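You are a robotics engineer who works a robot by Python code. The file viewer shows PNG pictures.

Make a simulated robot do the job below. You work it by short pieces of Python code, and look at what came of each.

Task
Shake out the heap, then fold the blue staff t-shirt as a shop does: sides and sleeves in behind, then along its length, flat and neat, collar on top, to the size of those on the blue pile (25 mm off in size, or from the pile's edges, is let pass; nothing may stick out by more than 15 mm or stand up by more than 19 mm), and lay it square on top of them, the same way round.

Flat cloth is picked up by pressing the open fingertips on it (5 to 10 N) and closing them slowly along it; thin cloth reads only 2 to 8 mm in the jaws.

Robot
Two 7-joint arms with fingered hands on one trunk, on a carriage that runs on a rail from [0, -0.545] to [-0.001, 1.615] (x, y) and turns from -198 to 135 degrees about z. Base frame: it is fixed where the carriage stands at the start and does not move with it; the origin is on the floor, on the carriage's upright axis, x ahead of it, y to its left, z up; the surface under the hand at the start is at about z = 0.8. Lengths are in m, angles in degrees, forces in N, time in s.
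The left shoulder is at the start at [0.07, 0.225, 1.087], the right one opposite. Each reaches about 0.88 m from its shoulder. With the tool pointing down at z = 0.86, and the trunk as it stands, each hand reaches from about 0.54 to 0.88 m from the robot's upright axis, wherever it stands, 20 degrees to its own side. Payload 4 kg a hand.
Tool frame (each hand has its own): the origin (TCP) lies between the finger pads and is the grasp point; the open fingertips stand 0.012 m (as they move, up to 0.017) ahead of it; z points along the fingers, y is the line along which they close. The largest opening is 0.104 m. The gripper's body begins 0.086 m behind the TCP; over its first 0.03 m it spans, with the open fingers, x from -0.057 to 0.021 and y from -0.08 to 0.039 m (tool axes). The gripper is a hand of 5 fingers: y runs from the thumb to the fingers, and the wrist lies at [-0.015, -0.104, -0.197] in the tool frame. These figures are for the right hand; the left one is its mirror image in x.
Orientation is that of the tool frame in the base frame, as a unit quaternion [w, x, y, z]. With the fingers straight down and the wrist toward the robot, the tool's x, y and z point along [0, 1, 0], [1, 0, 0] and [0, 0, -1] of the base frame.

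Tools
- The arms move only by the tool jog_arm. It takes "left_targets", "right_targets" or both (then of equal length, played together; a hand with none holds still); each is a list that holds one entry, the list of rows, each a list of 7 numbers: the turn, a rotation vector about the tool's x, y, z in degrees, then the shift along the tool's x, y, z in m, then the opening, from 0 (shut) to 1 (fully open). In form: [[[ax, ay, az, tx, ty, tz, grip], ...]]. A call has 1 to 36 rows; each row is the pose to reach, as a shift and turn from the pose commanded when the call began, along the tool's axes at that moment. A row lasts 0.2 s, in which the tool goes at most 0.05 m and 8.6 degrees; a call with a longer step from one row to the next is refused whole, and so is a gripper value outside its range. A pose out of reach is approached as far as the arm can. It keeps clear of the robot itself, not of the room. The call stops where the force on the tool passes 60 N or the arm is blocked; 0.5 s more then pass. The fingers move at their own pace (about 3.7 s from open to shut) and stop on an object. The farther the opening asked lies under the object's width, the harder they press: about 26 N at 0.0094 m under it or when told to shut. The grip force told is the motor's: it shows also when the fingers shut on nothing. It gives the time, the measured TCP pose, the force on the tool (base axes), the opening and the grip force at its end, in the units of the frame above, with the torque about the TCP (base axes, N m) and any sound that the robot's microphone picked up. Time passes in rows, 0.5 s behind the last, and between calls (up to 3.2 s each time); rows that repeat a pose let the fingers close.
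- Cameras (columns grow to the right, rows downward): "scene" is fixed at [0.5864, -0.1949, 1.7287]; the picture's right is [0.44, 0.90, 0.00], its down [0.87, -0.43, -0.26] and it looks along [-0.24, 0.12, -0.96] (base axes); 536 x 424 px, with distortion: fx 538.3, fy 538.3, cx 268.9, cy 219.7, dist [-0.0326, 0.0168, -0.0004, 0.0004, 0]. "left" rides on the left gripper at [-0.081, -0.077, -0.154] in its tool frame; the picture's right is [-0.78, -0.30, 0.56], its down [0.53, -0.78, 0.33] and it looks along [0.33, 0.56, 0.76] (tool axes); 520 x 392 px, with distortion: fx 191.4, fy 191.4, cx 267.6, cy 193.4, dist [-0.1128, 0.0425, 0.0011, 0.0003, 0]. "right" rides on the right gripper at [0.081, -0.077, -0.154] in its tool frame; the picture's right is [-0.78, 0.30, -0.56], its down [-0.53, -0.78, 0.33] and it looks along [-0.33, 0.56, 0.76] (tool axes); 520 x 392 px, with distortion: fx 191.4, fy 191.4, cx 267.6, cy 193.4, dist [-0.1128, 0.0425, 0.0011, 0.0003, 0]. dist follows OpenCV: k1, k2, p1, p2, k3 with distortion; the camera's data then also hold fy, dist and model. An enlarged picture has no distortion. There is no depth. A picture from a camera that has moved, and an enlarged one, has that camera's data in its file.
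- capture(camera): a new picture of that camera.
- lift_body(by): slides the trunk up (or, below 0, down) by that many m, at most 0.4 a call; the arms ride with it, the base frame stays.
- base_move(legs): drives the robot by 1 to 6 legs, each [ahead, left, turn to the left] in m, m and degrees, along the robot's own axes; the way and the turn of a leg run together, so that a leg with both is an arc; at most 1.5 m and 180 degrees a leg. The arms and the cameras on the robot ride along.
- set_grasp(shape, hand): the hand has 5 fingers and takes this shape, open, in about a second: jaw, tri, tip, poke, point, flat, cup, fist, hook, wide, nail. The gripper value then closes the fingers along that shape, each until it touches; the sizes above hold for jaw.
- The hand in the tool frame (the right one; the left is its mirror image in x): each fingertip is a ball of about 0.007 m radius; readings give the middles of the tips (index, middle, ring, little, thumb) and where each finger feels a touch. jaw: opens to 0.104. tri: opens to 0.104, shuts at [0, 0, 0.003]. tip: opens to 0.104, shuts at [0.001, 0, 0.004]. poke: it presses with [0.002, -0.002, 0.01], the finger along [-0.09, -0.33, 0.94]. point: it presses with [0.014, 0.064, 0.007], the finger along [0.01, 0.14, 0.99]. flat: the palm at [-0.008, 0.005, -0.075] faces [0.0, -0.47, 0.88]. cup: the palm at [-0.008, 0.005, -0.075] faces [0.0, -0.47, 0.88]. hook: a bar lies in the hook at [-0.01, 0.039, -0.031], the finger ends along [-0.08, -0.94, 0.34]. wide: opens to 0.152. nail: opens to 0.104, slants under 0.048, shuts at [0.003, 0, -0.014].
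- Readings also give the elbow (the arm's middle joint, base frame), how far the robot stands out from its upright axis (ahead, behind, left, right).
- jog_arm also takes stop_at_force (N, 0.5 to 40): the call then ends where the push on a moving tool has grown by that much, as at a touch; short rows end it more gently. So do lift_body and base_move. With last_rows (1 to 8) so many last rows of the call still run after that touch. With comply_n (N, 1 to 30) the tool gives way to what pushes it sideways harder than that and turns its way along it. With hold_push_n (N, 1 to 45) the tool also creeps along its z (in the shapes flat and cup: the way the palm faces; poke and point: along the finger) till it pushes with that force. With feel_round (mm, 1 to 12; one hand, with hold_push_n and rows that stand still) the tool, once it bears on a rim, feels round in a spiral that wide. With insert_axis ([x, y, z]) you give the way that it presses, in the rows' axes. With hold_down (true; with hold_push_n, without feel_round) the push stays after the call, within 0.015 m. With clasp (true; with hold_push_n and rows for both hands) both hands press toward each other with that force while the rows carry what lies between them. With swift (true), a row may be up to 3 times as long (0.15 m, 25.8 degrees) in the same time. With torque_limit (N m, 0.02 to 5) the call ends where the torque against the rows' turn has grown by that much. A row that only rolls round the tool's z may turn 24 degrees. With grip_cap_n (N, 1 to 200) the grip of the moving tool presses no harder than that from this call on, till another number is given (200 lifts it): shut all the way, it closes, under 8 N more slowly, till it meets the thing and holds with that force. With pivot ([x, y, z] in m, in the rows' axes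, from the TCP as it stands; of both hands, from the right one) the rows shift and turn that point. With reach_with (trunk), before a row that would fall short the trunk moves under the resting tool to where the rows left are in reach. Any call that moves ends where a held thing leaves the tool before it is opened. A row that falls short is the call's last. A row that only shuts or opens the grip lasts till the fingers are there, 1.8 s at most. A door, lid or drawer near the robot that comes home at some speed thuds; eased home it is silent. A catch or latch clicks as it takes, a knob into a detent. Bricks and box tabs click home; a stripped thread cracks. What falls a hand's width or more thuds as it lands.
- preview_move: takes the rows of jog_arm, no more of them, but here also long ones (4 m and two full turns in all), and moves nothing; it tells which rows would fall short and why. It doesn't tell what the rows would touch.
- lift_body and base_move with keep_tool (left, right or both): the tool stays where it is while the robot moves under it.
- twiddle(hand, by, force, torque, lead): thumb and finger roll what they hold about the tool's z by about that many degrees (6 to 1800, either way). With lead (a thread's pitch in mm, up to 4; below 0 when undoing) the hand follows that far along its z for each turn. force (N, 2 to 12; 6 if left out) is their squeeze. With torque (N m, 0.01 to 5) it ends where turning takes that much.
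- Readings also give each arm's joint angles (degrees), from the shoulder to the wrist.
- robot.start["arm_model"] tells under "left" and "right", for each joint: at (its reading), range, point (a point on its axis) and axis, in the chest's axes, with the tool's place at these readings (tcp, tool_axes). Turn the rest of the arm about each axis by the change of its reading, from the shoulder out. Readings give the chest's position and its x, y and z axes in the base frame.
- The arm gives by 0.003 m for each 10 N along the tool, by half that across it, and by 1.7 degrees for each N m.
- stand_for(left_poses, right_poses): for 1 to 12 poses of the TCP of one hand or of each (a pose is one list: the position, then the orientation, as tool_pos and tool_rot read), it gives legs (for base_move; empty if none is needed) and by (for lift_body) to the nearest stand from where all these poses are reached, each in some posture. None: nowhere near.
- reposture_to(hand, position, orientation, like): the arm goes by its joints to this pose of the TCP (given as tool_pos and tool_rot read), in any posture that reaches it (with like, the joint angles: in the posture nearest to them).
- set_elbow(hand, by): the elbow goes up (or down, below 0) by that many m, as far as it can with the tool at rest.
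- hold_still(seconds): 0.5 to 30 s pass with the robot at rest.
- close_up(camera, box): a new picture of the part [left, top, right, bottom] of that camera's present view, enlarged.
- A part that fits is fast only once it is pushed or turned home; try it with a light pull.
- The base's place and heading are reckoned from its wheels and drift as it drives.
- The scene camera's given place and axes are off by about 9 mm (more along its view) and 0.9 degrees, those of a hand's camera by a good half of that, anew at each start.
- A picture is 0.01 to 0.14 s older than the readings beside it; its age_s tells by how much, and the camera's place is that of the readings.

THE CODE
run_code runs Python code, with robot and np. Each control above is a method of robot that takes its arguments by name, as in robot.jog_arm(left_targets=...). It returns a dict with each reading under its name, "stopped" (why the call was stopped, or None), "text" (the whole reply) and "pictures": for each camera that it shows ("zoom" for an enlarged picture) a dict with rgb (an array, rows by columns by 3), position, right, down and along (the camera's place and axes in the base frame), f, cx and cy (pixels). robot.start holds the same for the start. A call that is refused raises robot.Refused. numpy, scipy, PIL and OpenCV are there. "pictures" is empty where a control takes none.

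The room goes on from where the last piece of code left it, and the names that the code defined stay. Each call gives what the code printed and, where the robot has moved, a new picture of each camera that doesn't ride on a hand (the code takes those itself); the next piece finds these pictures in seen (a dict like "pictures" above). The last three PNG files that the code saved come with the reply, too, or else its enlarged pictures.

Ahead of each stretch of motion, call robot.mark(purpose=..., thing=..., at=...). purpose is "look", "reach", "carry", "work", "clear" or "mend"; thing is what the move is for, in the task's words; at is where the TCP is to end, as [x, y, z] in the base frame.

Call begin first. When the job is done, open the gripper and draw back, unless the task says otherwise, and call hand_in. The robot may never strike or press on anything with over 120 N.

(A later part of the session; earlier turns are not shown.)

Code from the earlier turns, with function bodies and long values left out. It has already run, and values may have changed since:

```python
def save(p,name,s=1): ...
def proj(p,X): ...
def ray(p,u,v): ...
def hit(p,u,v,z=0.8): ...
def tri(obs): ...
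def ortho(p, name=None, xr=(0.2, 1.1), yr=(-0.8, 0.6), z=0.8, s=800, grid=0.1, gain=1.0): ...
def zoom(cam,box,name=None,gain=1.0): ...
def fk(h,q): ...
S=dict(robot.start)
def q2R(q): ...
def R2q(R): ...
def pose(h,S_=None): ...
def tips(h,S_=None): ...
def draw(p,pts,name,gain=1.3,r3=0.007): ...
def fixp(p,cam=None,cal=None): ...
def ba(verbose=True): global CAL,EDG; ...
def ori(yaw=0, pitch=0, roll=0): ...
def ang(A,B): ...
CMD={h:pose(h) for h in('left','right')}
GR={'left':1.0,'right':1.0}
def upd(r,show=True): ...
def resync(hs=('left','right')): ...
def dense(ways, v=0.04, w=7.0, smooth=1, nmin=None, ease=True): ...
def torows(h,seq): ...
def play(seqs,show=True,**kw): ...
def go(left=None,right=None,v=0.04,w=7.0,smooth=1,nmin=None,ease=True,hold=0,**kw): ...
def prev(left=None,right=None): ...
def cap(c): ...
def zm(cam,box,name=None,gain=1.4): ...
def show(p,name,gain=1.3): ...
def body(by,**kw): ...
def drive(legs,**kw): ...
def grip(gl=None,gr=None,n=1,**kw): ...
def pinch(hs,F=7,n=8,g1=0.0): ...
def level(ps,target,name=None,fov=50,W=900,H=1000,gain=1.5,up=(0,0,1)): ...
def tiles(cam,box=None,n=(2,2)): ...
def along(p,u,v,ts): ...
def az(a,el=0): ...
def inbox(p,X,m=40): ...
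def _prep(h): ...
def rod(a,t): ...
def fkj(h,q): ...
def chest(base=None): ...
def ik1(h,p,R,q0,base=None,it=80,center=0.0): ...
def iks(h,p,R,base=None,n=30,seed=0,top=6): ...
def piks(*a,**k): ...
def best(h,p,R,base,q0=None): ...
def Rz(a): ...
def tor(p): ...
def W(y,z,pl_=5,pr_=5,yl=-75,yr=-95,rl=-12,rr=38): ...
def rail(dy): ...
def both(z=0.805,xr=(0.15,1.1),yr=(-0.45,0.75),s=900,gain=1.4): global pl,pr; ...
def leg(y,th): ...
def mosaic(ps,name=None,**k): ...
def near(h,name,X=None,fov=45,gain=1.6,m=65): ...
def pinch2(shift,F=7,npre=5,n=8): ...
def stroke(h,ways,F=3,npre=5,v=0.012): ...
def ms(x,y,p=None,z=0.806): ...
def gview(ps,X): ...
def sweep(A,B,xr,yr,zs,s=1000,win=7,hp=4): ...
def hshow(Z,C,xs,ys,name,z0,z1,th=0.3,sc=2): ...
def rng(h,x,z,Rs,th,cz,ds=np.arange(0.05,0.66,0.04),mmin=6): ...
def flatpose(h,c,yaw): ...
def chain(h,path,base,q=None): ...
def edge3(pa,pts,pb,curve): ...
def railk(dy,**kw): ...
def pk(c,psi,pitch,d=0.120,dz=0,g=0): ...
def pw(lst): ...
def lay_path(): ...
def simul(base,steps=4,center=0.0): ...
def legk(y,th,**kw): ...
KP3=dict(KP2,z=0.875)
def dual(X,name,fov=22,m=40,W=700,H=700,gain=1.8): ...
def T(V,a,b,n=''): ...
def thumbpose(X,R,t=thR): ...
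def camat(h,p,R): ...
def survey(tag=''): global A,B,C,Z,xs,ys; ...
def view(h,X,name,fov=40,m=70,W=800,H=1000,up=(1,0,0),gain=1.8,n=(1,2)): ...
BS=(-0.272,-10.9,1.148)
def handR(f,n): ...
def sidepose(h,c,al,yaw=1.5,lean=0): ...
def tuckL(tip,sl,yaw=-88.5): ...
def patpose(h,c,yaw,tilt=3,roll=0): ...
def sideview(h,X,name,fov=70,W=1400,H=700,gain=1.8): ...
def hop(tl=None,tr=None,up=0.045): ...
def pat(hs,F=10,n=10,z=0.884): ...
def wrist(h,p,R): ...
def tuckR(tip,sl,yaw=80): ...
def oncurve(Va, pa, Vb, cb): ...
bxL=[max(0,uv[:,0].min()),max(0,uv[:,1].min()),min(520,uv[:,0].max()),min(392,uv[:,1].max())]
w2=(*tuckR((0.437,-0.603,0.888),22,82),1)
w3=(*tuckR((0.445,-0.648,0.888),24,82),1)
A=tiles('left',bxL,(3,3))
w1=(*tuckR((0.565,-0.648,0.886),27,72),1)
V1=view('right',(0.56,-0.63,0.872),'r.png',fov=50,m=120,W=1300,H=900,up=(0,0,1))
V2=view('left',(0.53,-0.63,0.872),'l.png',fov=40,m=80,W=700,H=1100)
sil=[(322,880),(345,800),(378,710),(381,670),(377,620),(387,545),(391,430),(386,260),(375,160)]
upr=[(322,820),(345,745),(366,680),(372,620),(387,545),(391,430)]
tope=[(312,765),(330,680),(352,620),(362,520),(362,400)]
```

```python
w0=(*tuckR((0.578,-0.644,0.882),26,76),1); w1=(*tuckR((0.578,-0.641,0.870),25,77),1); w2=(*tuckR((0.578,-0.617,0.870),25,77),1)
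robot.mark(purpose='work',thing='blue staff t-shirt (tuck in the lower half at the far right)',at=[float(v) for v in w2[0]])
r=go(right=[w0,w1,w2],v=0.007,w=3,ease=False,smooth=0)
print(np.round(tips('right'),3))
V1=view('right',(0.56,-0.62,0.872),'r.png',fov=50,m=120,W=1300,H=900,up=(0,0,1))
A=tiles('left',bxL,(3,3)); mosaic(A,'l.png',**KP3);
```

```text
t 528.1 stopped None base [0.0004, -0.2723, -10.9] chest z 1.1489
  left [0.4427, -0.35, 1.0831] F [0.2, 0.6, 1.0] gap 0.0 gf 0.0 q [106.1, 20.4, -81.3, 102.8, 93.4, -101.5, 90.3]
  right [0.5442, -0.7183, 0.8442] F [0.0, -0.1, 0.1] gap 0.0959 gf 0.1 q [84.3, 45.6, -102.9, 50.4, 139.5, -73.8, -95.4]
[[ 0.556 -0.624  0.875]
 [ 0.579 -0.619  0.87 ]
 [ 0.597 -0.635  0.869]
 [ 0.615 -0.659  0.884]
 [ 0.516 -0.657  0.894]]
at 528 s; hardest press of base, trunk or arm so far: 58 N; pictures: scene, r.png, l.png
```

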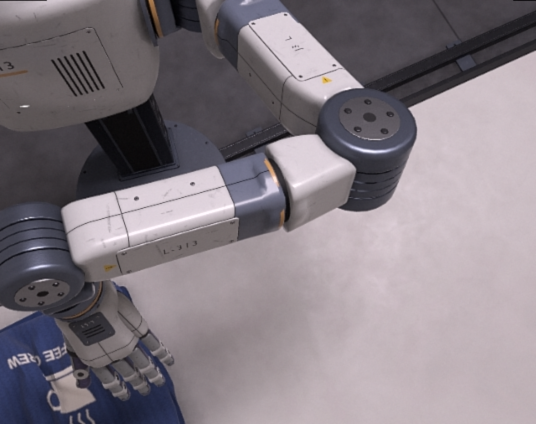

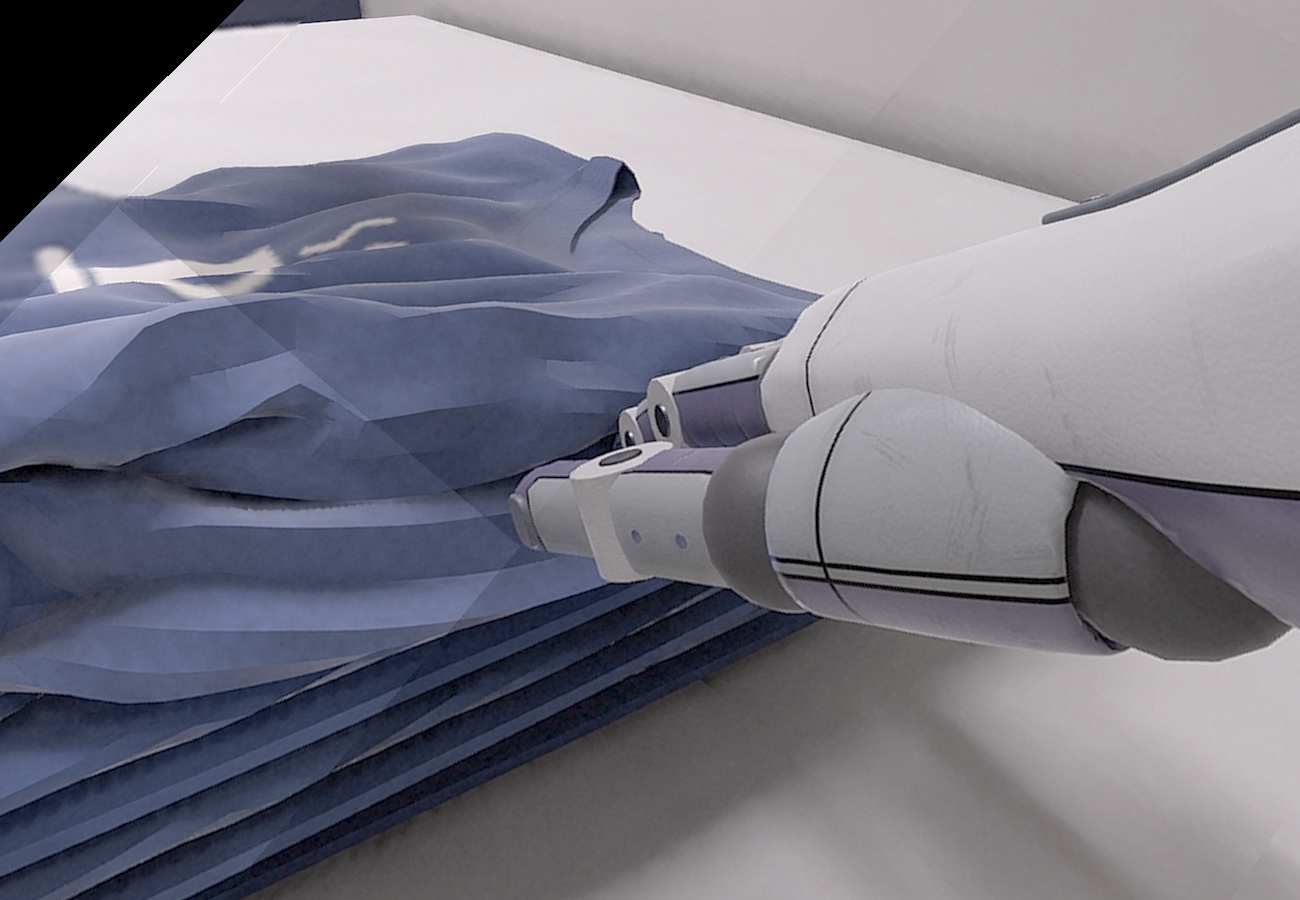

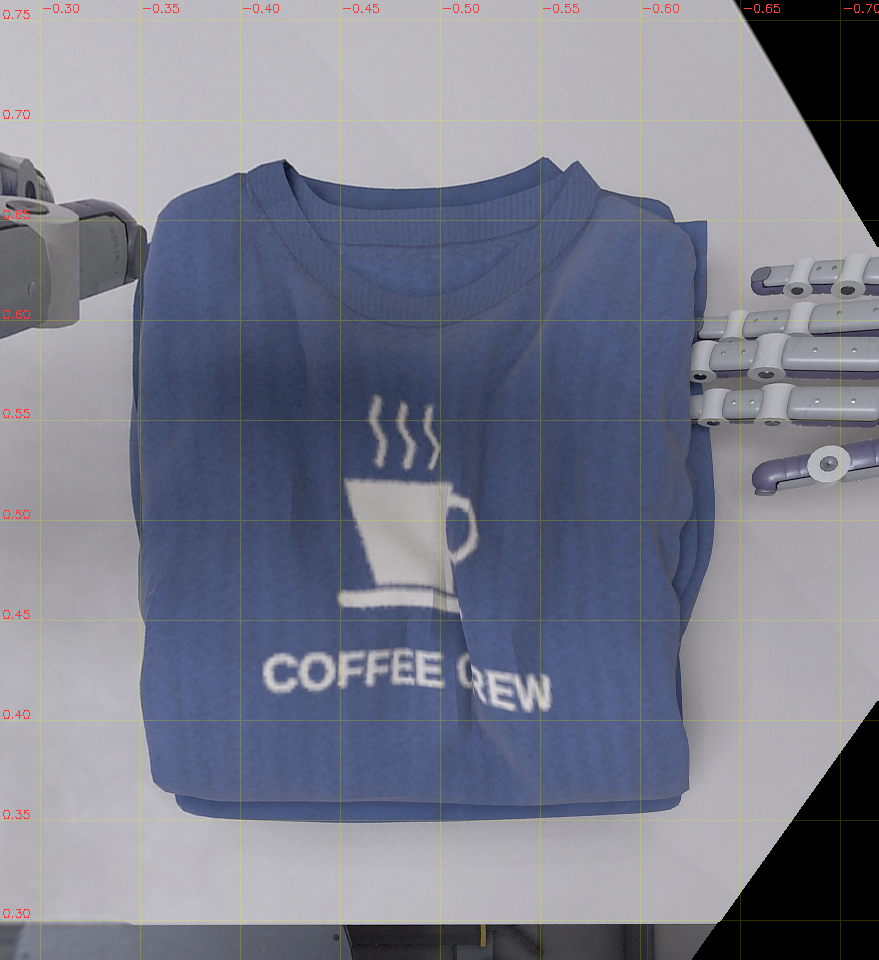

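```python
w1=(*tuckR((0.578,-0.617,0.862),25,77),1)
r=go(right=[w1],v=0.002,ease=False,smooth=0,stop_at_force=3)
p,R=CMD['right']; print(np.round(tips('right'),3))
r=go(right=[(p+[0,0.012,0],R,1)],v=0.004,ease=False,smooth=0)
print(np.round(tips('right'),3))
V1=view('right',(0.56,-0.62,0.872),'r.png',fov=50,m=120,W=1300,H=900,up=(0,0,1))
A=tiles('left',bxL,(3,3)); mosaic(A,'l.png',**KP3);
```

```text
off right [ 0.     -0.0006  0.0049] 1.0
t 529.6 stopped stopped in row 4 (right hand): the force on the tool changed by as much as was asked; the commanded pose now lies on the row's line, as far along as the tool got base [0.0004, -0.2723, -10.9] chest z 1.1489
  left [0.4423, -0.3497, 1.0833] F [0.2, 0.6, 1.0] gap 0.0 gf 0.0 q [106.1, 20.4, -81.3, 102.8, 93.4, -101.5, 90.3]
  right [0.544, -0.7179, 0.8414] F [0.7, 0.2, 2.4] gap 0.0959 gf 0.1 q [83.3, 45.7, -102.0, 49.8, 139.9, -73.9, -96.3]
[[ 0.555 -0.624  0.873]
 [ 0.579 -0.619  0.867]
 [ 0.598 -0.631  0.873]
 [ 0.614 -0.659  0.883]
 [ 0.516 -0.658  0.891]]
t 530.8 stopped None base [0.0004, -0.2723, -10.9] chest z 1.1489
  left [0.4427, -0.3501, 1.0832] F [0.1, 0.6, 0.9] gap 0.0 gf 0.1 q [106.2, 20.4, -81.3, 102.8, 93.4, -101.5, 90.3]
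  right [0.5442, -0.7067, 0.8395] F [0.0, -0.7, 0.3] gap 0.0959 gf 0.1 q [83.6, 45.7, -102.2, 52.4, 138.7, -72.4, -94.3]
[[ 0.555 -0.612  0.87 ]
 [ 0.579 -0.606  0.869]
 [ 0.598 -0.621  0.869]
 [ 0.614 -0.647  0.88 ]
 [ 0.516 -0.646  0.889]]
at 531 s; hardest press of base, trunk or arm so far: 58 N; pictures: scene, r.png, l.png
```

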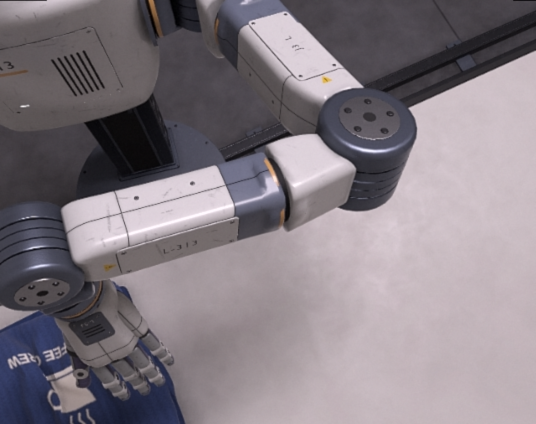

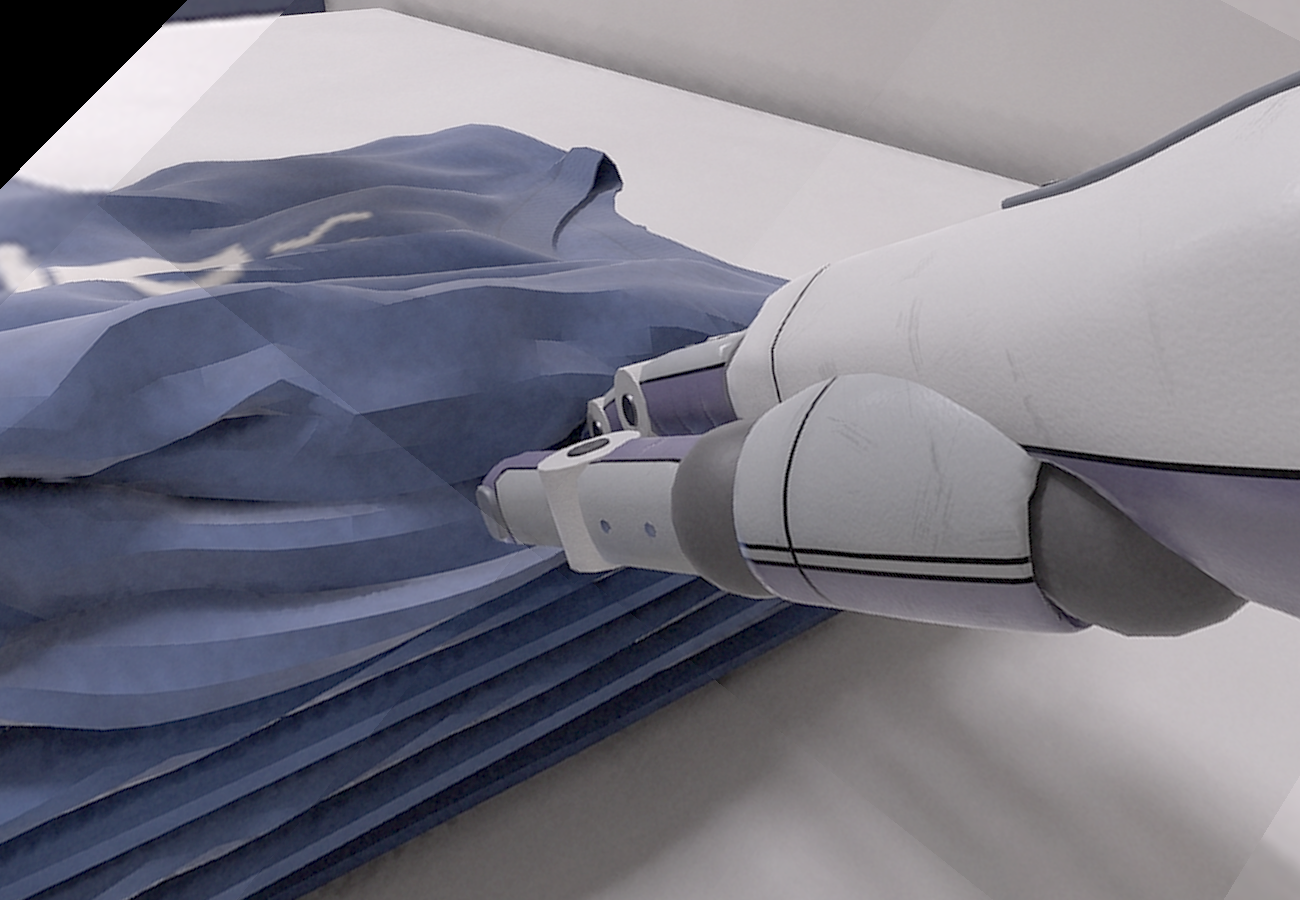

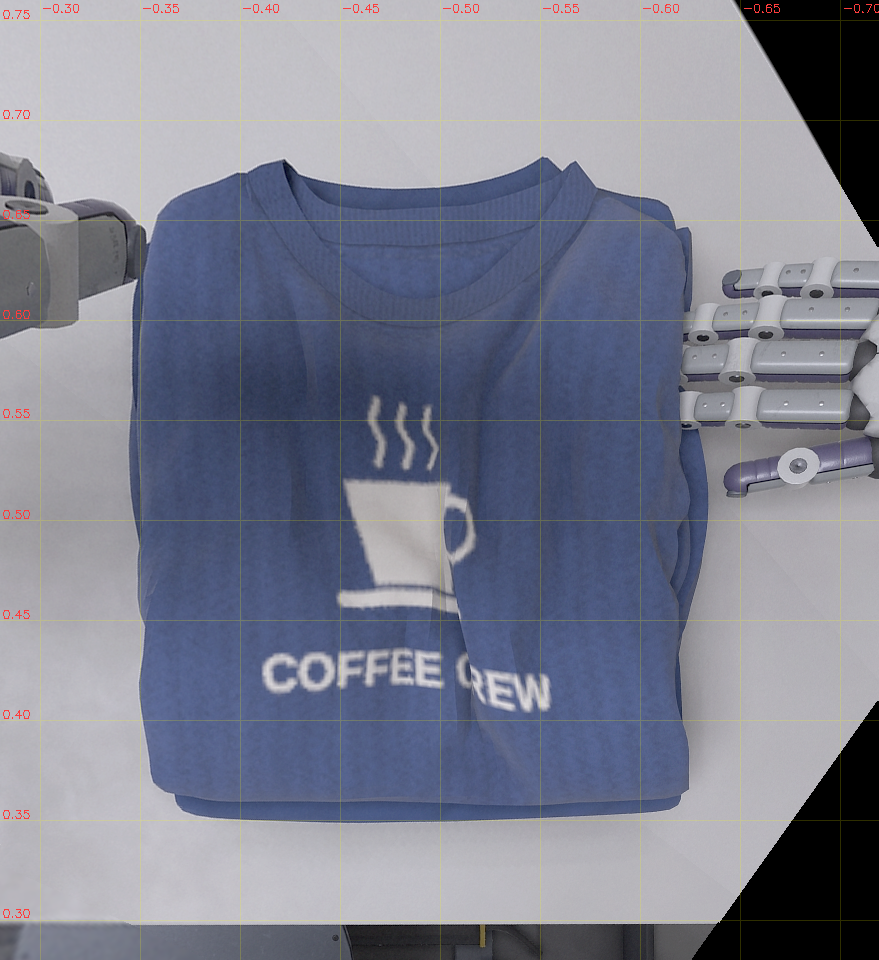

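```python
p,R=CMD['right']
w0=(p+[0,-0.001,0.012],R,1); w1=(*tuckR((0.572,-0.646,0.882),25,77),1); w2=(*tuckR((0.512,-0.646,0.88),25,80),1); w3=(*tuckR((0.508,-0.640,0.867),25,80),1); w4=(*tuckR((0.508,-0.619,0.867),25,80),1)
robot.mark(purpose='work',thing='blue staff t-shirt (tuck in the lower half at mid-length)',at=[float(v) for v in w4[0]])
r=go(right=[w0,w1,w2],v=0.013,w=3,ease=False,smooth=0)
A=tiles('left',bxL,(3,3)); mosaic(A,'m.png',**KP3);
r=go(right=[w3,w4],v=0.006,w=3,ease=False,smooth=0)
print(np.round(tips('right'),3))
V1=view('right',(0.50,-0.62,0.872),'r.png',fov=50,m=120,W=1300,H=900,up=(0,0,1))
A=tiles('left',bxL,(3,3)); mosaic(A,'l.png',**KP3);
```

```text
t 533.5 stopped None base [0.0004, -0.2723, -10.9] chest z 1.1473
  left [0.4423, -0.35, 1.0836] F [0.1, 0.3, 0.9] gap 0.0 gf 0.0 q [106.3, 20.4, -81.2, 102.6, 93.6, -101.6, 90.2]
  right [0.4837, -0.7488, 0.8541] F [0.1, 0.3, 0.0] gap 0.0959 gf 0.1 q [86.6, 56.1, -103.8, 61.5, 137.0, -76.0, -97.5]
t 535.0 stopped None base [0.0004, -0.2723, -10.9] chest z 1.1473
  left [0.4425, -0.3499, 1.0831] F [0.3, 0.6, 1.1] gap 0.0 gf 0.0 q [106.3, 20.4, -81.2, 102.6, 93.6, -101.6, 90.2]
  right [0.4802, -0.722, 0.8415] F [0.0, -1.2, 1.4] gap 0.0959 gf 0.0 q [85.0, 57.0, -103.1, 67.2, 136.1, -71.6, -94.6]
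[[ 0.485 -0.627  0.872]
 [ 0.508 -0.62   0.867]
 [ 0.528 -0.633  0.87 ]
 [ 0.547 -0.658  0.881]
 [ 0.448 -0.663  0.891]]
at 535 s; hardest press of base, trunk or arm so far: 58 N; pictures: scene, m.png, r.png, l.png
```

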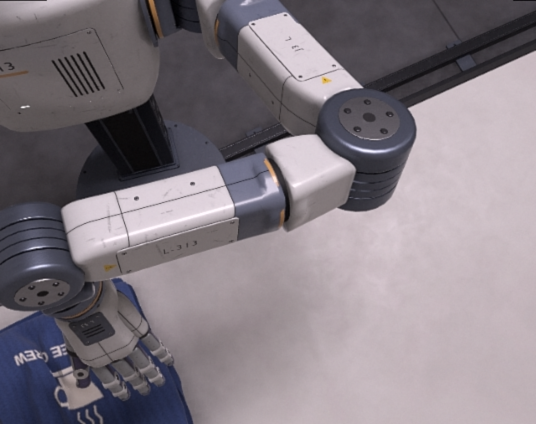

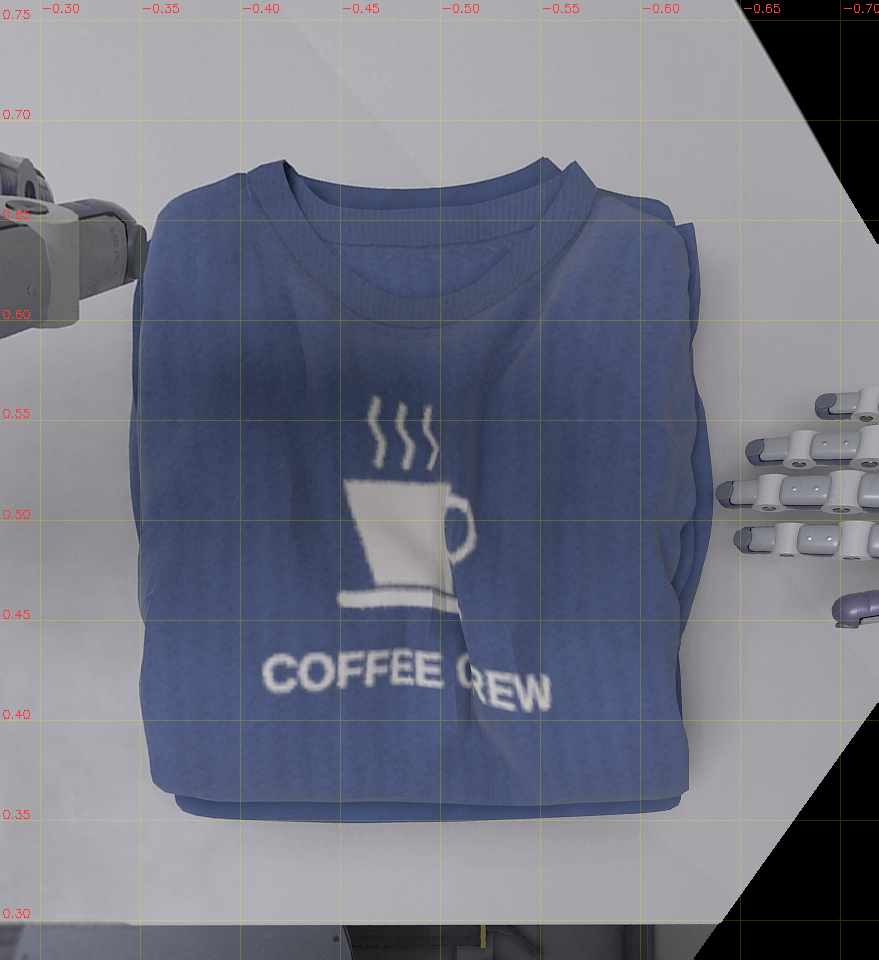

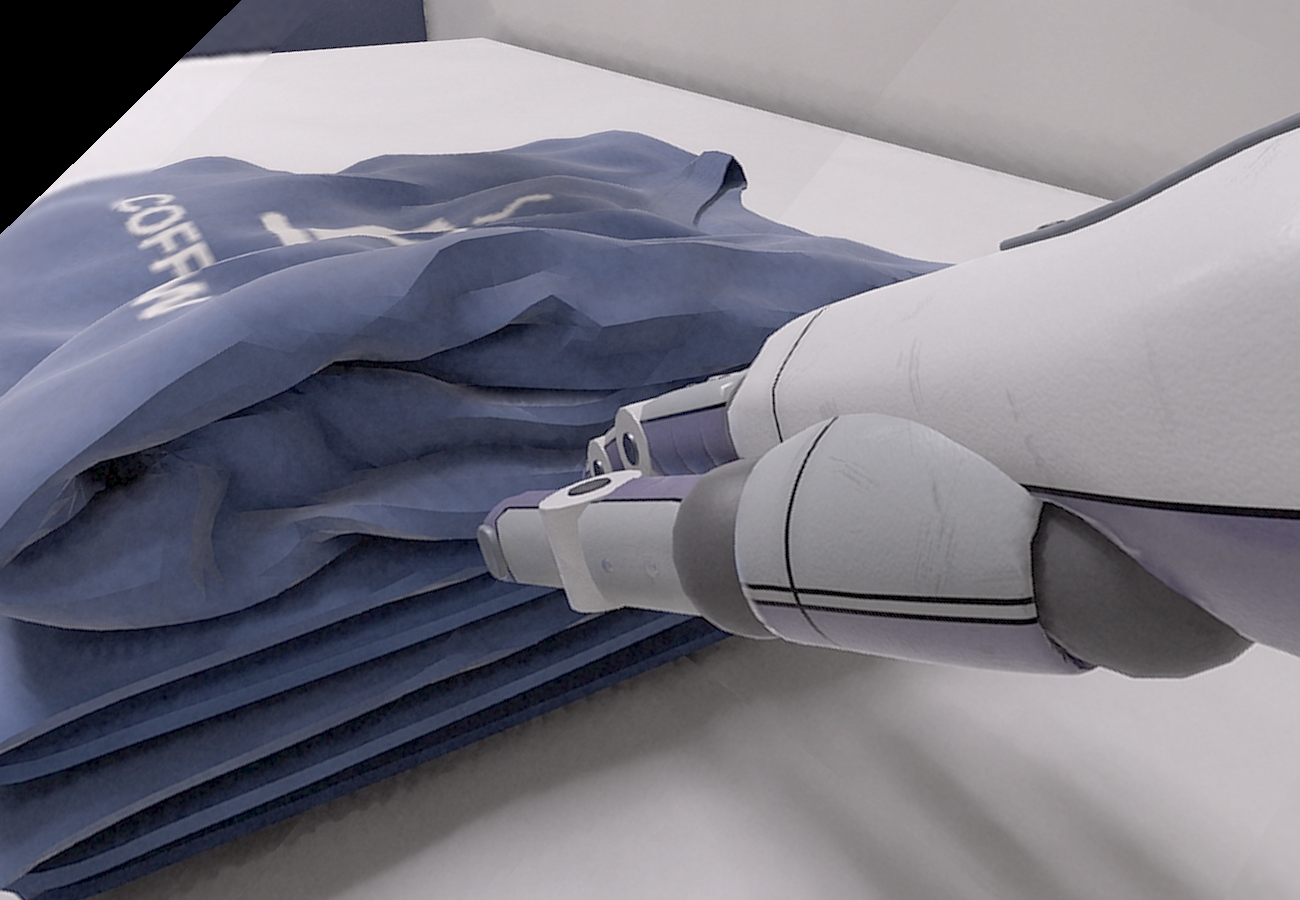

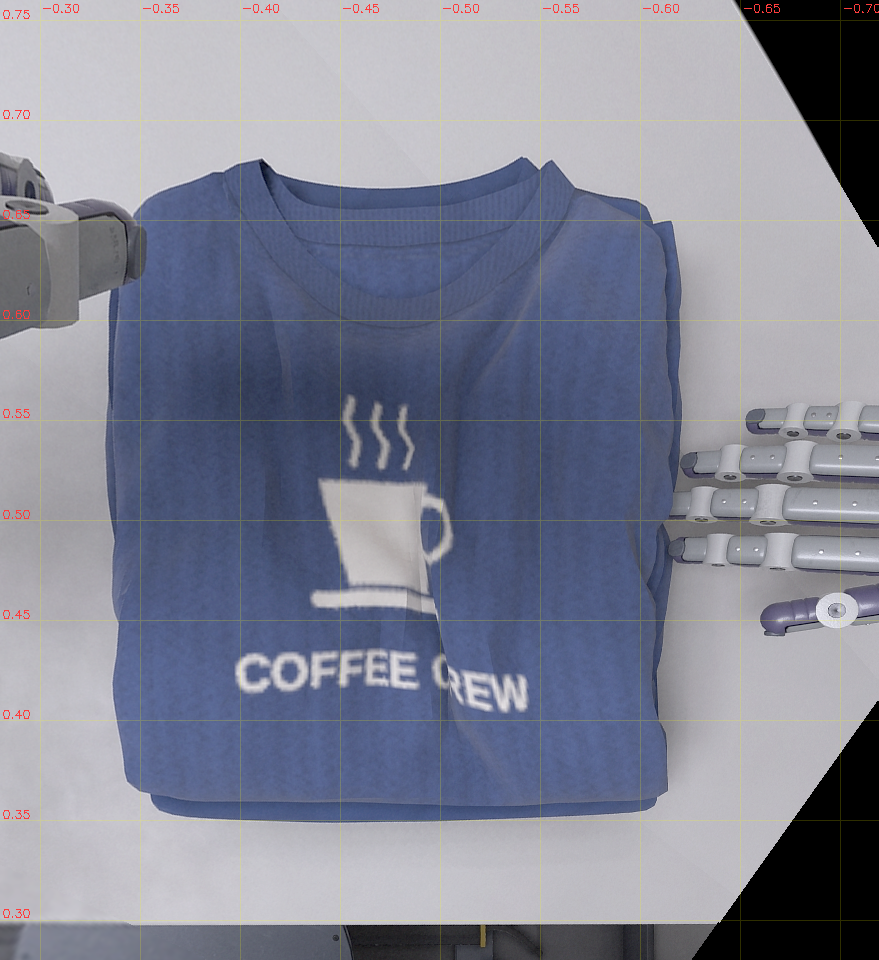

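```python
p,R=CMD['right']
w0=(p+[0,-0.003,0.008],R,1); w1=(*tuckR((0.50,-0.645,0.885),25,80),1); w2=(*tuckR((0.455,-0.648,0.93),25,80),1)
robot.mark(purpose='reach',thing='blue staff t-shirt (right edge of the top half)',at=[float(v) for v in w2[0]])
r=go(right=[w0,w1,w2],v=0.016,w=3,ease=False,smooth=0)
V1=view('right',(0.47,-0.60,0.88),'r.png',fov=50,m=120,W=1300,H=900,up=(0,0,1))
V2=view('left',(0.49,-0.60,0.88),'l.png',fov=44,m=85,W=700,H=1200)
```

```text
t 536.9 stopped None base [0.0004, -0.2723, -10.9] chest z 1.1494
  left [0.4424, -0.3499, 1.0833] F [0.3, 0.5, 1.3] gap 0.0 gf 0.2 q [106.1, 20.4, -81.3, 102.8, 93.4, -101.4, 90.3]
  right [0.4269, -0.751, 0.9042] F [0.0, 0.3, 0.0] gap 0.0959 gf 0.0 q [92.4, 68.2, -102.6, 77.6, 133.2, -77.5, -90.5]
at 537 s; hardest press of base, trunk or arm so far: 58 N; pictures: scene, r.png, l.png
```

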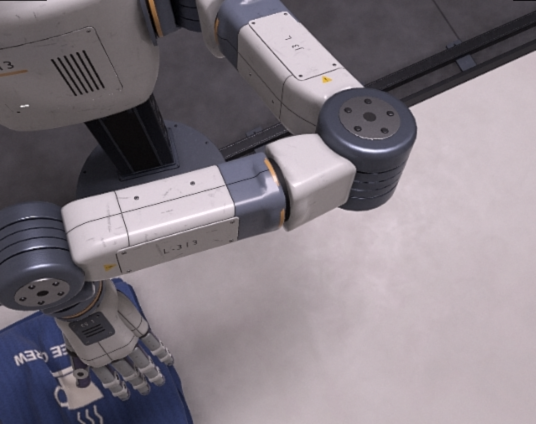

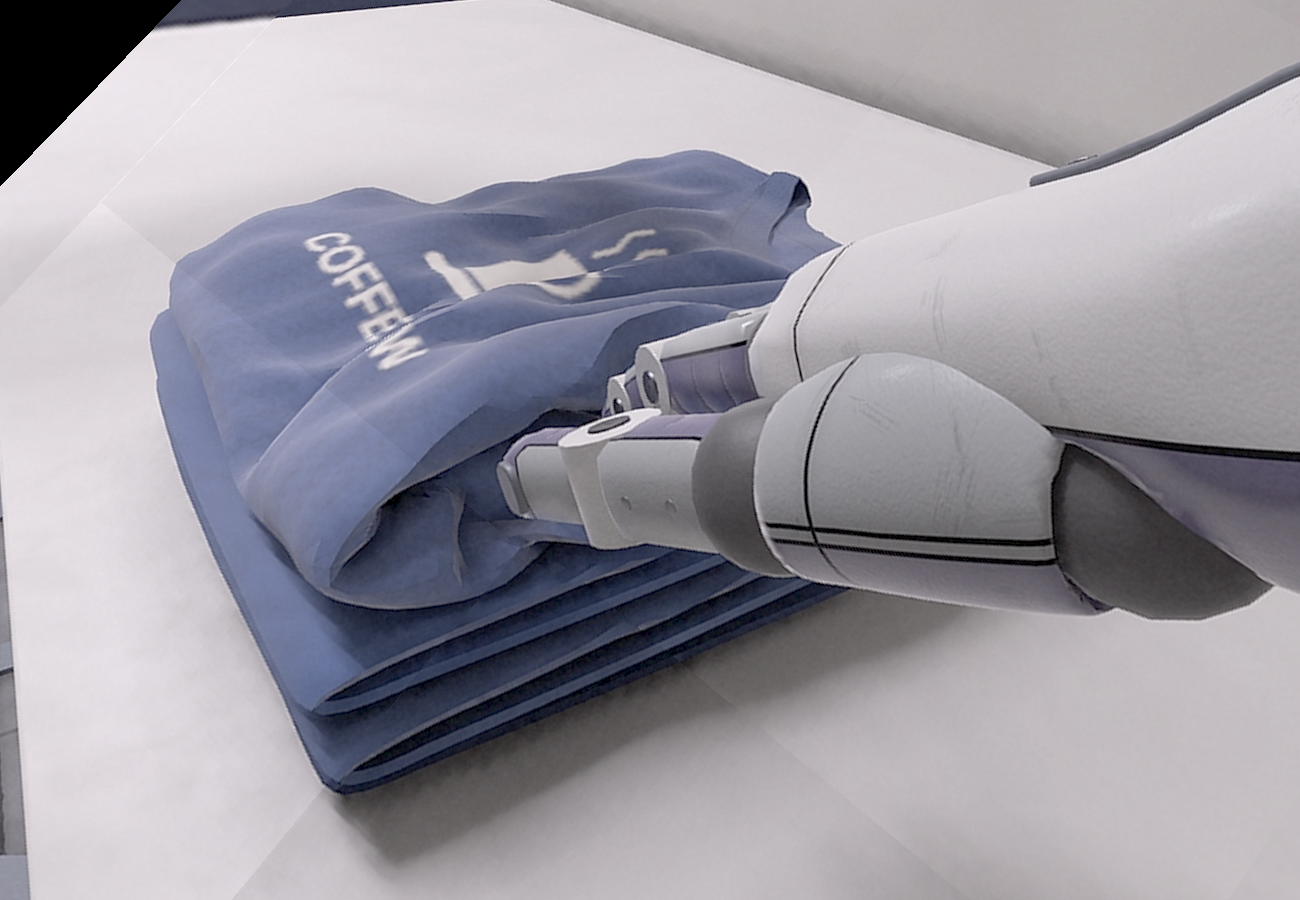

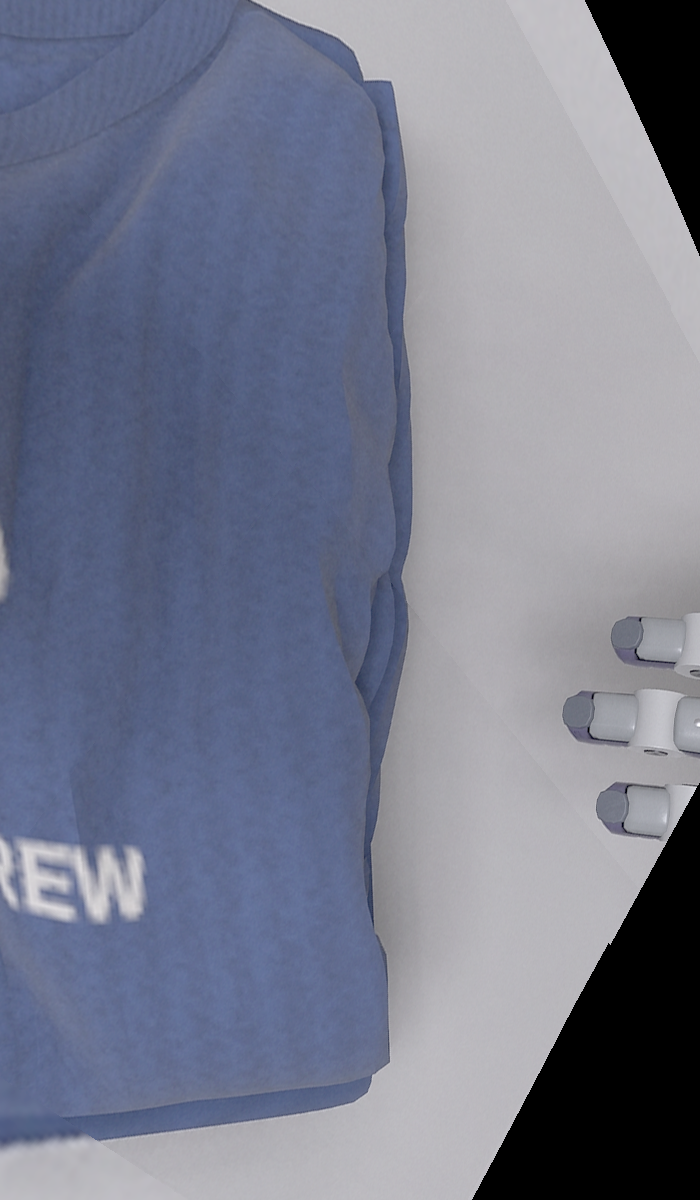

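```python
tope=[(389,1060),(386,950),(366,890),(366,800),(369,720),(357,680),(372,620),(388,570),(394,430)]
for p_ in[(333,580),(345,545),(385,503),(440,475),(490,447),(545,413),(590,411)]: print('top',p_,oncurve(V1,p_,V2,tope))
sil=[(389,1060),(386,950),(372,860),(380,770),(408,620),(403,580),(412,500),(411,400),(404,330),(407,190),(393,83)]
print([np.round(hit(V2,u,v,0.862),3).tolist() for u,v in sil])
print(tri([(V1,318,712),(V2,367,1093)]))
for pit in(45,55):
    R=ori(82,pit); p=np.array([0.42,-0.59,0.90]); m,q,el=best('right',p,R,BS,np.array(S['right_joint angles'])); print(pit,m,np.round(q),np.round(el,2),np.round(wrist('right',p,R),3),np.round(p+R@[0.081,-0.077,-0.154],3))
```

```text
top (333, 580) (array([ 0.3675, -0.6109,  0.8809]), np.float64(0.1))
top (345, 545) (array([ 0.3729, -0.6075,  0.888 ]), np.float64(0.1))
top (385, 503) (array([ 0.3855, -0.6041,  0.8946]), np.float64(0.1))
top (440, 475) (array([ 0.4022, -0.6011,  0.8958]), np.float64(0.1))
top (490, 447) (array([ 0.4188, -0.5971,  0.897 ]), np.float64(0.1))
top (545, 413) (array([ 0.4373, -0.5952,  0.9015]), np.float64(0.0))
top (590, 411) (array([ 0.4511, -0.597 ,  0.8988]), np.float64(0.0))
[[0.363, -0.62, 0.862], [0.393, -0.619, 0.862], [0.418, -0.615, 0.862], [0.444, -0.617, 0.862], [0.488, -0.627, 0.862], [0.5, -0.625, 0.862], [0.525, -0.628, 0.862], [0.555, -0.628, 0.862], [0.577, -0.626, 0.862], [0.622, -0.627, 0.862], [0.657, -0.623, 0.862]]
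(array([ 0.35315047, -0.61996466,  0.84725533]), [np.float64(0.0014336643515569865), np.float64(0.0014336643515569232)])
45 29.565467353134608 [ 24.  49. -19.  85. 133. -85. -83.] [ 0.09 -0.77  0.95] [ 0.405 -0.803  0.966] [ 0.317 -0.74   0.954]
55 22.330723053267093 [ 20.  40.  -9.  79. 133. -93. -84.] [ 0.09 -0.74  0.91] [ 0.404 -0.811  0.928] [ 0.316 -0.747  0.925]
at 537 s; hardest press of base, trunk or arm so far: 58 N; pictures: none, as the robot has not moved
```

```python
robot.mark(purpose='reach',thing='blue staff t-shirt (right edge of the top half)',at=[0.425,-0.586,0.901])
r=robot.set_grasp(shape='jaw',hand='right'); upd(r,False); GR['right']=1.0; resync(('right',))
Rp=ori(82,45)
W_=[(np.array([0.425,-0.66,0.91]),ori(82,38),.42),(np.array([0.425,-0.625,0.903]),Rp,.33),(np.array([0.425,-0.586,0.901]),Rp,.33)]
prev(right=W_)
r=go(right=W_,v=0.014,w=5)
print(np.round(tips('right'),3),S['right_elbow'])
V1=view('right',(0.425,-0.59,0.893),'r.png',fov=36,m=80,W=1300,H=900,up=(0,0,1))
V2=view('left',(0.45,-0.59,0.89),'l.png',fov=30,m=60,W=800,H=1000)
```

```text
every row is in reach
right fingertips at the last pose, as now bent (base frame): [[0.425, -0.541, 0.943], [0.442, -0.543, 0.942], [0.459, -0.546, 0.949], [0.474, -0.565, 0.96], [0.41, -0.619, 0.861]]
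t 541.5 stopped None base [0.0004, -0.2723, -10.9] chest z 1.1487
  left [0.4427, -0.3499, 1.0832] F [0.2, 0.5, 1.3] gap 0.0 gf 0.1 q [106.2, 20.4, -81.2, 102.8, 93.5, -101.5, 90.2]
  right [0.4253, -0.5855, 0.9014] F [-0.5, -0.1, 0.3] gap 0.0346 gf 0.1 q [48.8, 63.2, -63.5, 83.8, 158.7, -73.5, -100.7]
[[ 0.422 -0.565  0.916]
 [ 0.439 -0.567  0.915]
 [ 0.455 -0.572  0.919]
 [ 0.469 -0.581  0.929]
 [ 0.423 -0.601  0.881]] [0.1, -0.818, 1.044]
at 542 s; hardest press of base, trunk or arm so far: 58 N; pictures: scene, r.png, l.png
```

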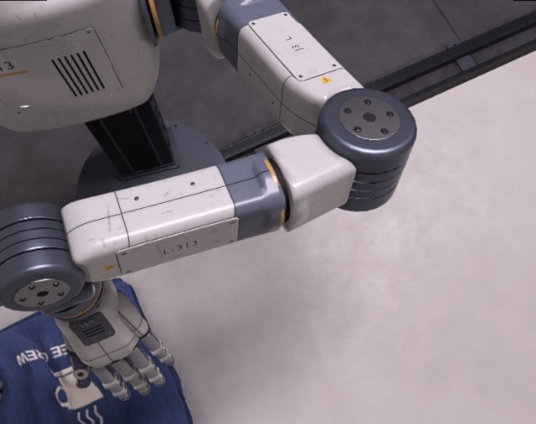

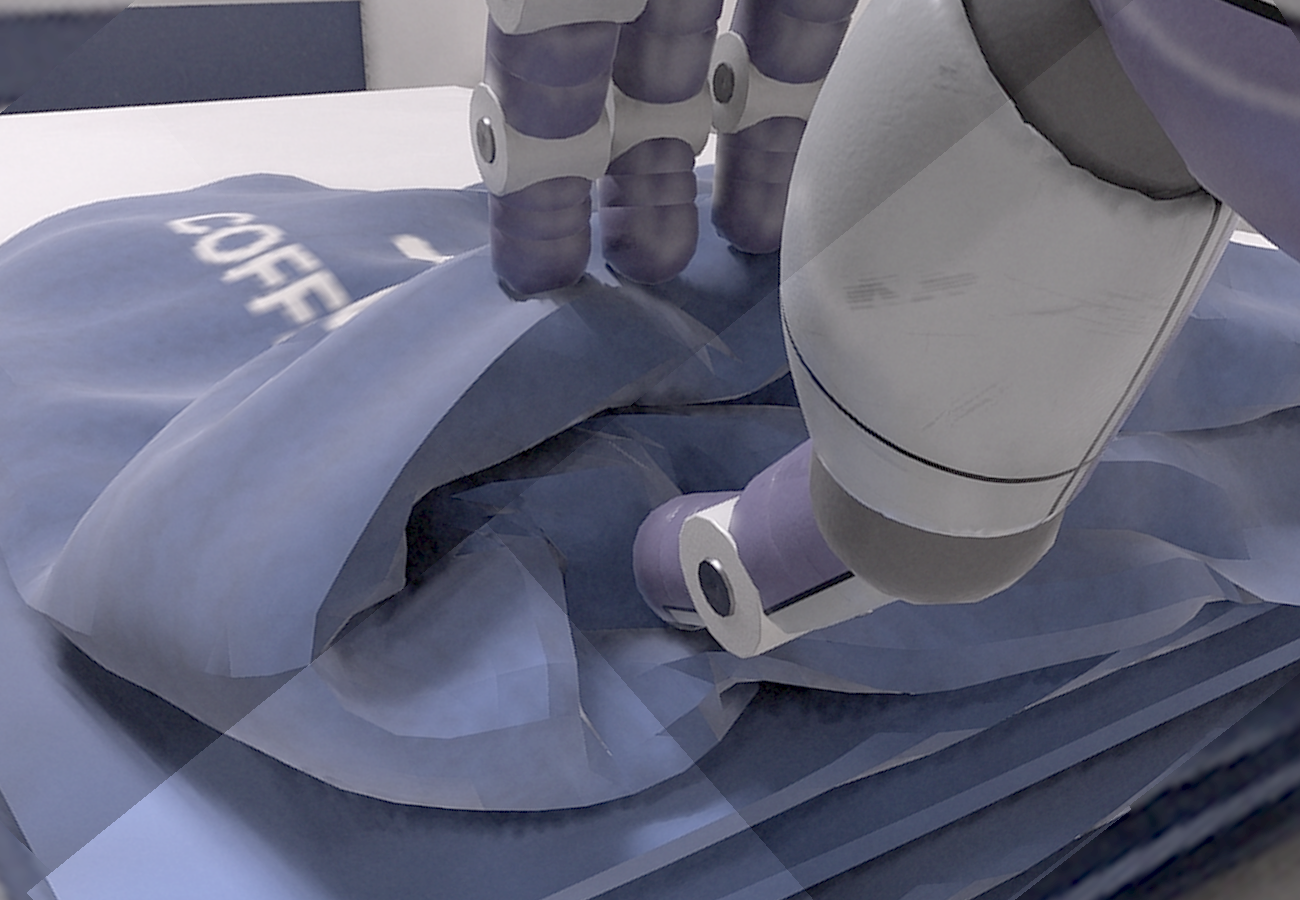

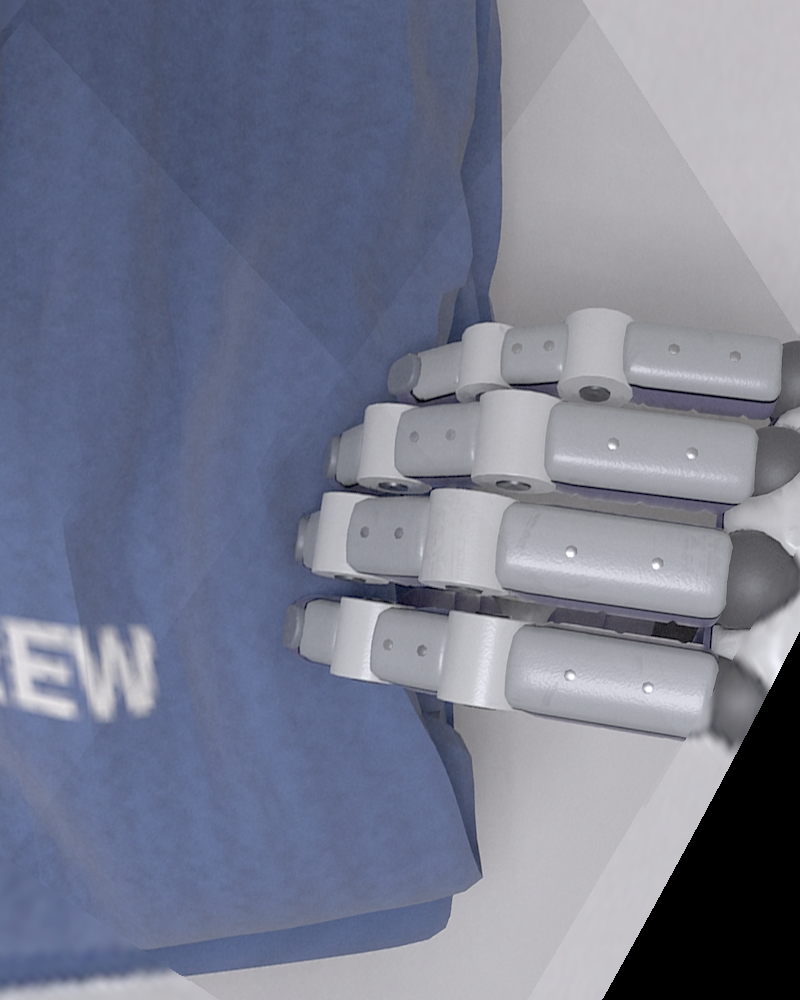

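```python
p,R=CMD['right']
r=go(right=[(p+[0,0.002,0.001],R,0)],nmin=5,ease=False,hold=3)
print(np.round(tips('right'),3))
V1=view('right',(0.425,-0.59,0.893),'r.png',fov=36,m=80,W=1300,H=900,up=(0,0,1))
```

```text
t 543.9 stopped None base [0.0004, -0.2723, -10.9] chest z 1.1495
  left [0.4427, -0.35, 1.0831] F [0.0, 0.4, 1.2] gap 0.0 gf 0.1 q [106.1, 20.4, -81.3, 102.8, 93.4, -101.4, 90.3]
  right [0.4251, -0.5834, 0.9025] F [-0.4, 0.1, 0.3] gap 0.0057 gf 26.5 q [41.8, 61.2, -52.8, 84.2, 153.3, -74.8, -96.8]
[[ 0.424 -0.571  0.908]
 [ 0.437 -0.576  0.906]
 [ 0.453 -0.584  0.906]
 [ 0.467 -0.593  0.916]
 [ 0.426 -0.584  0.904]]
at 544 s; hardest press of base, trunk or arm so far: 58 N; pictures: scene, r.png
```

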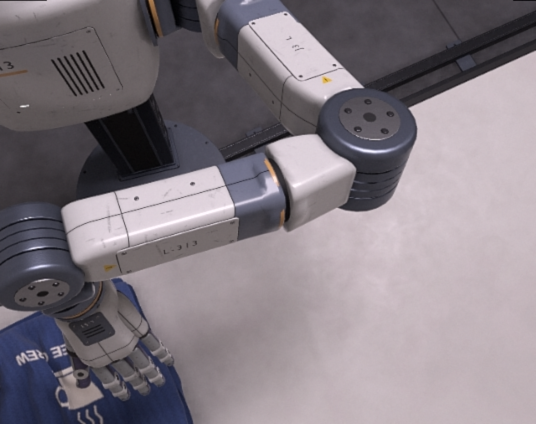

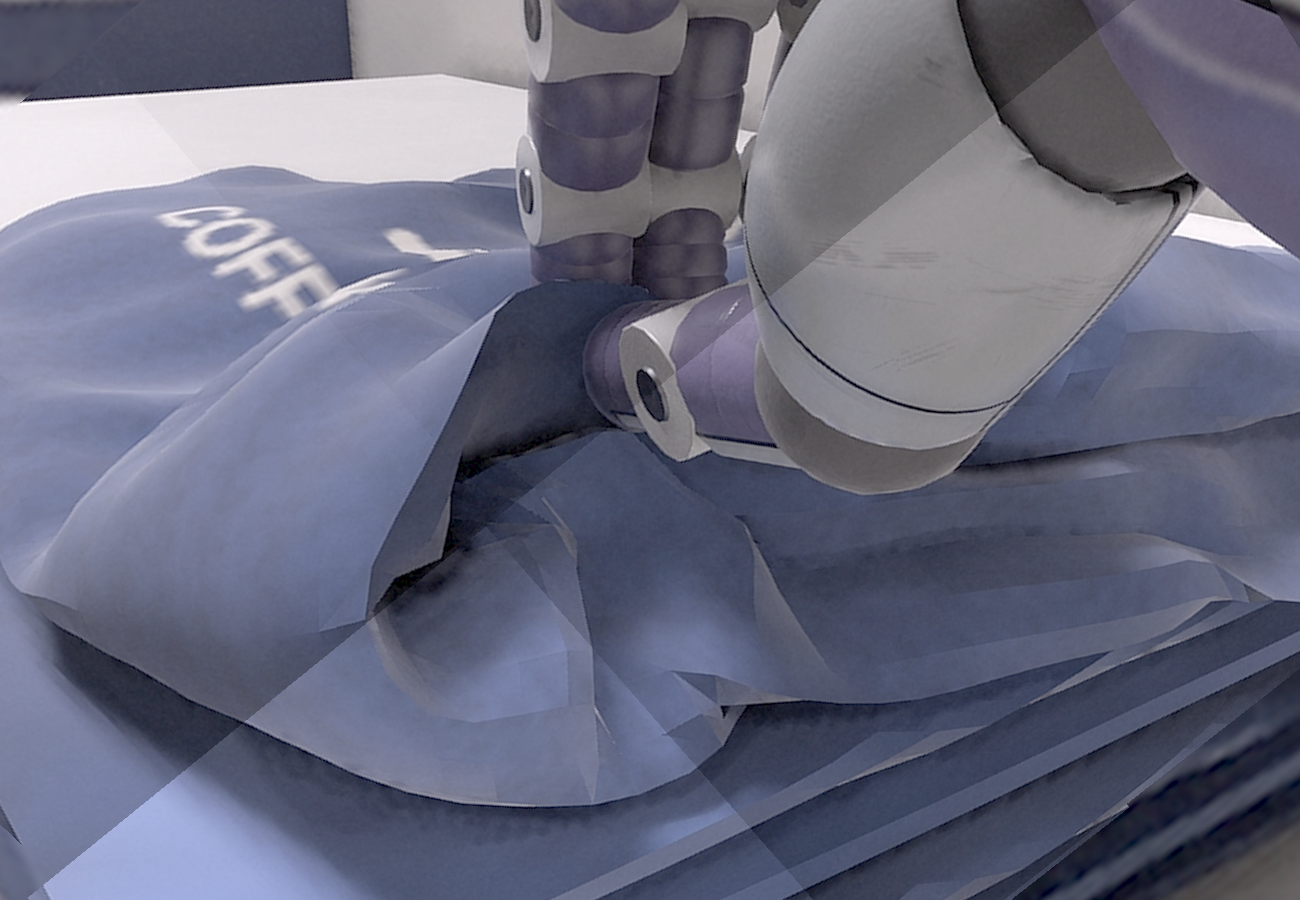

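```python
p,R=CMD['right']
robot.mark(purpose='work',thing='blue staff t-shirt (pull the top half smooth)',at=[0.426,-0.612,0.897])
r=go(right=[(p+[0,-0.014,0.002],R,0),(np.array([0.426,-0.612,0.897]),ori(82,50),0)],v=0.007,w=2,ease=False)
print(np.round(tips('right'),3))
V1=view('right',(0.43,-0.60,0.885),'r.png',fov=40,m=90,W=1300,H=900,up=(0,0,1))
A=tiles('left',bxL,(3,3)); mosaic(A,'l.png',**KP3);
```

```text
t 545.7 stopped None base [0.0004, -0.2723, -10.9] chest z 1.1491
  left [0.4427, -0.3499, 1.0832] F [0.3, 0.3, 1.2] gap 0.0 gf 0.1 q [106.1, 20.4, -81.3, 102.8, 93.4, -101.5, 90.3]
  right [0.426, -0.6113, 0.8975] F [-0.7, 0.5, 0.4] gap 0.0031 gf 26.8 q [34.8, 56.8, -41.3, 76.2, 151.9, -83.9, -97.4]
[[ 0.426 -0.598  0.905]
 [ 0.438 -0.605  0.901]
 [ 0.453 -0.613  0.899]
 [ 0.467 -0.623  0.908]
 [ 0.426 -0.612  0.898]]
at 546 s; hardest press of base, trunk or arm so far: 58 N; pictures: scene, r.png, l.png
```

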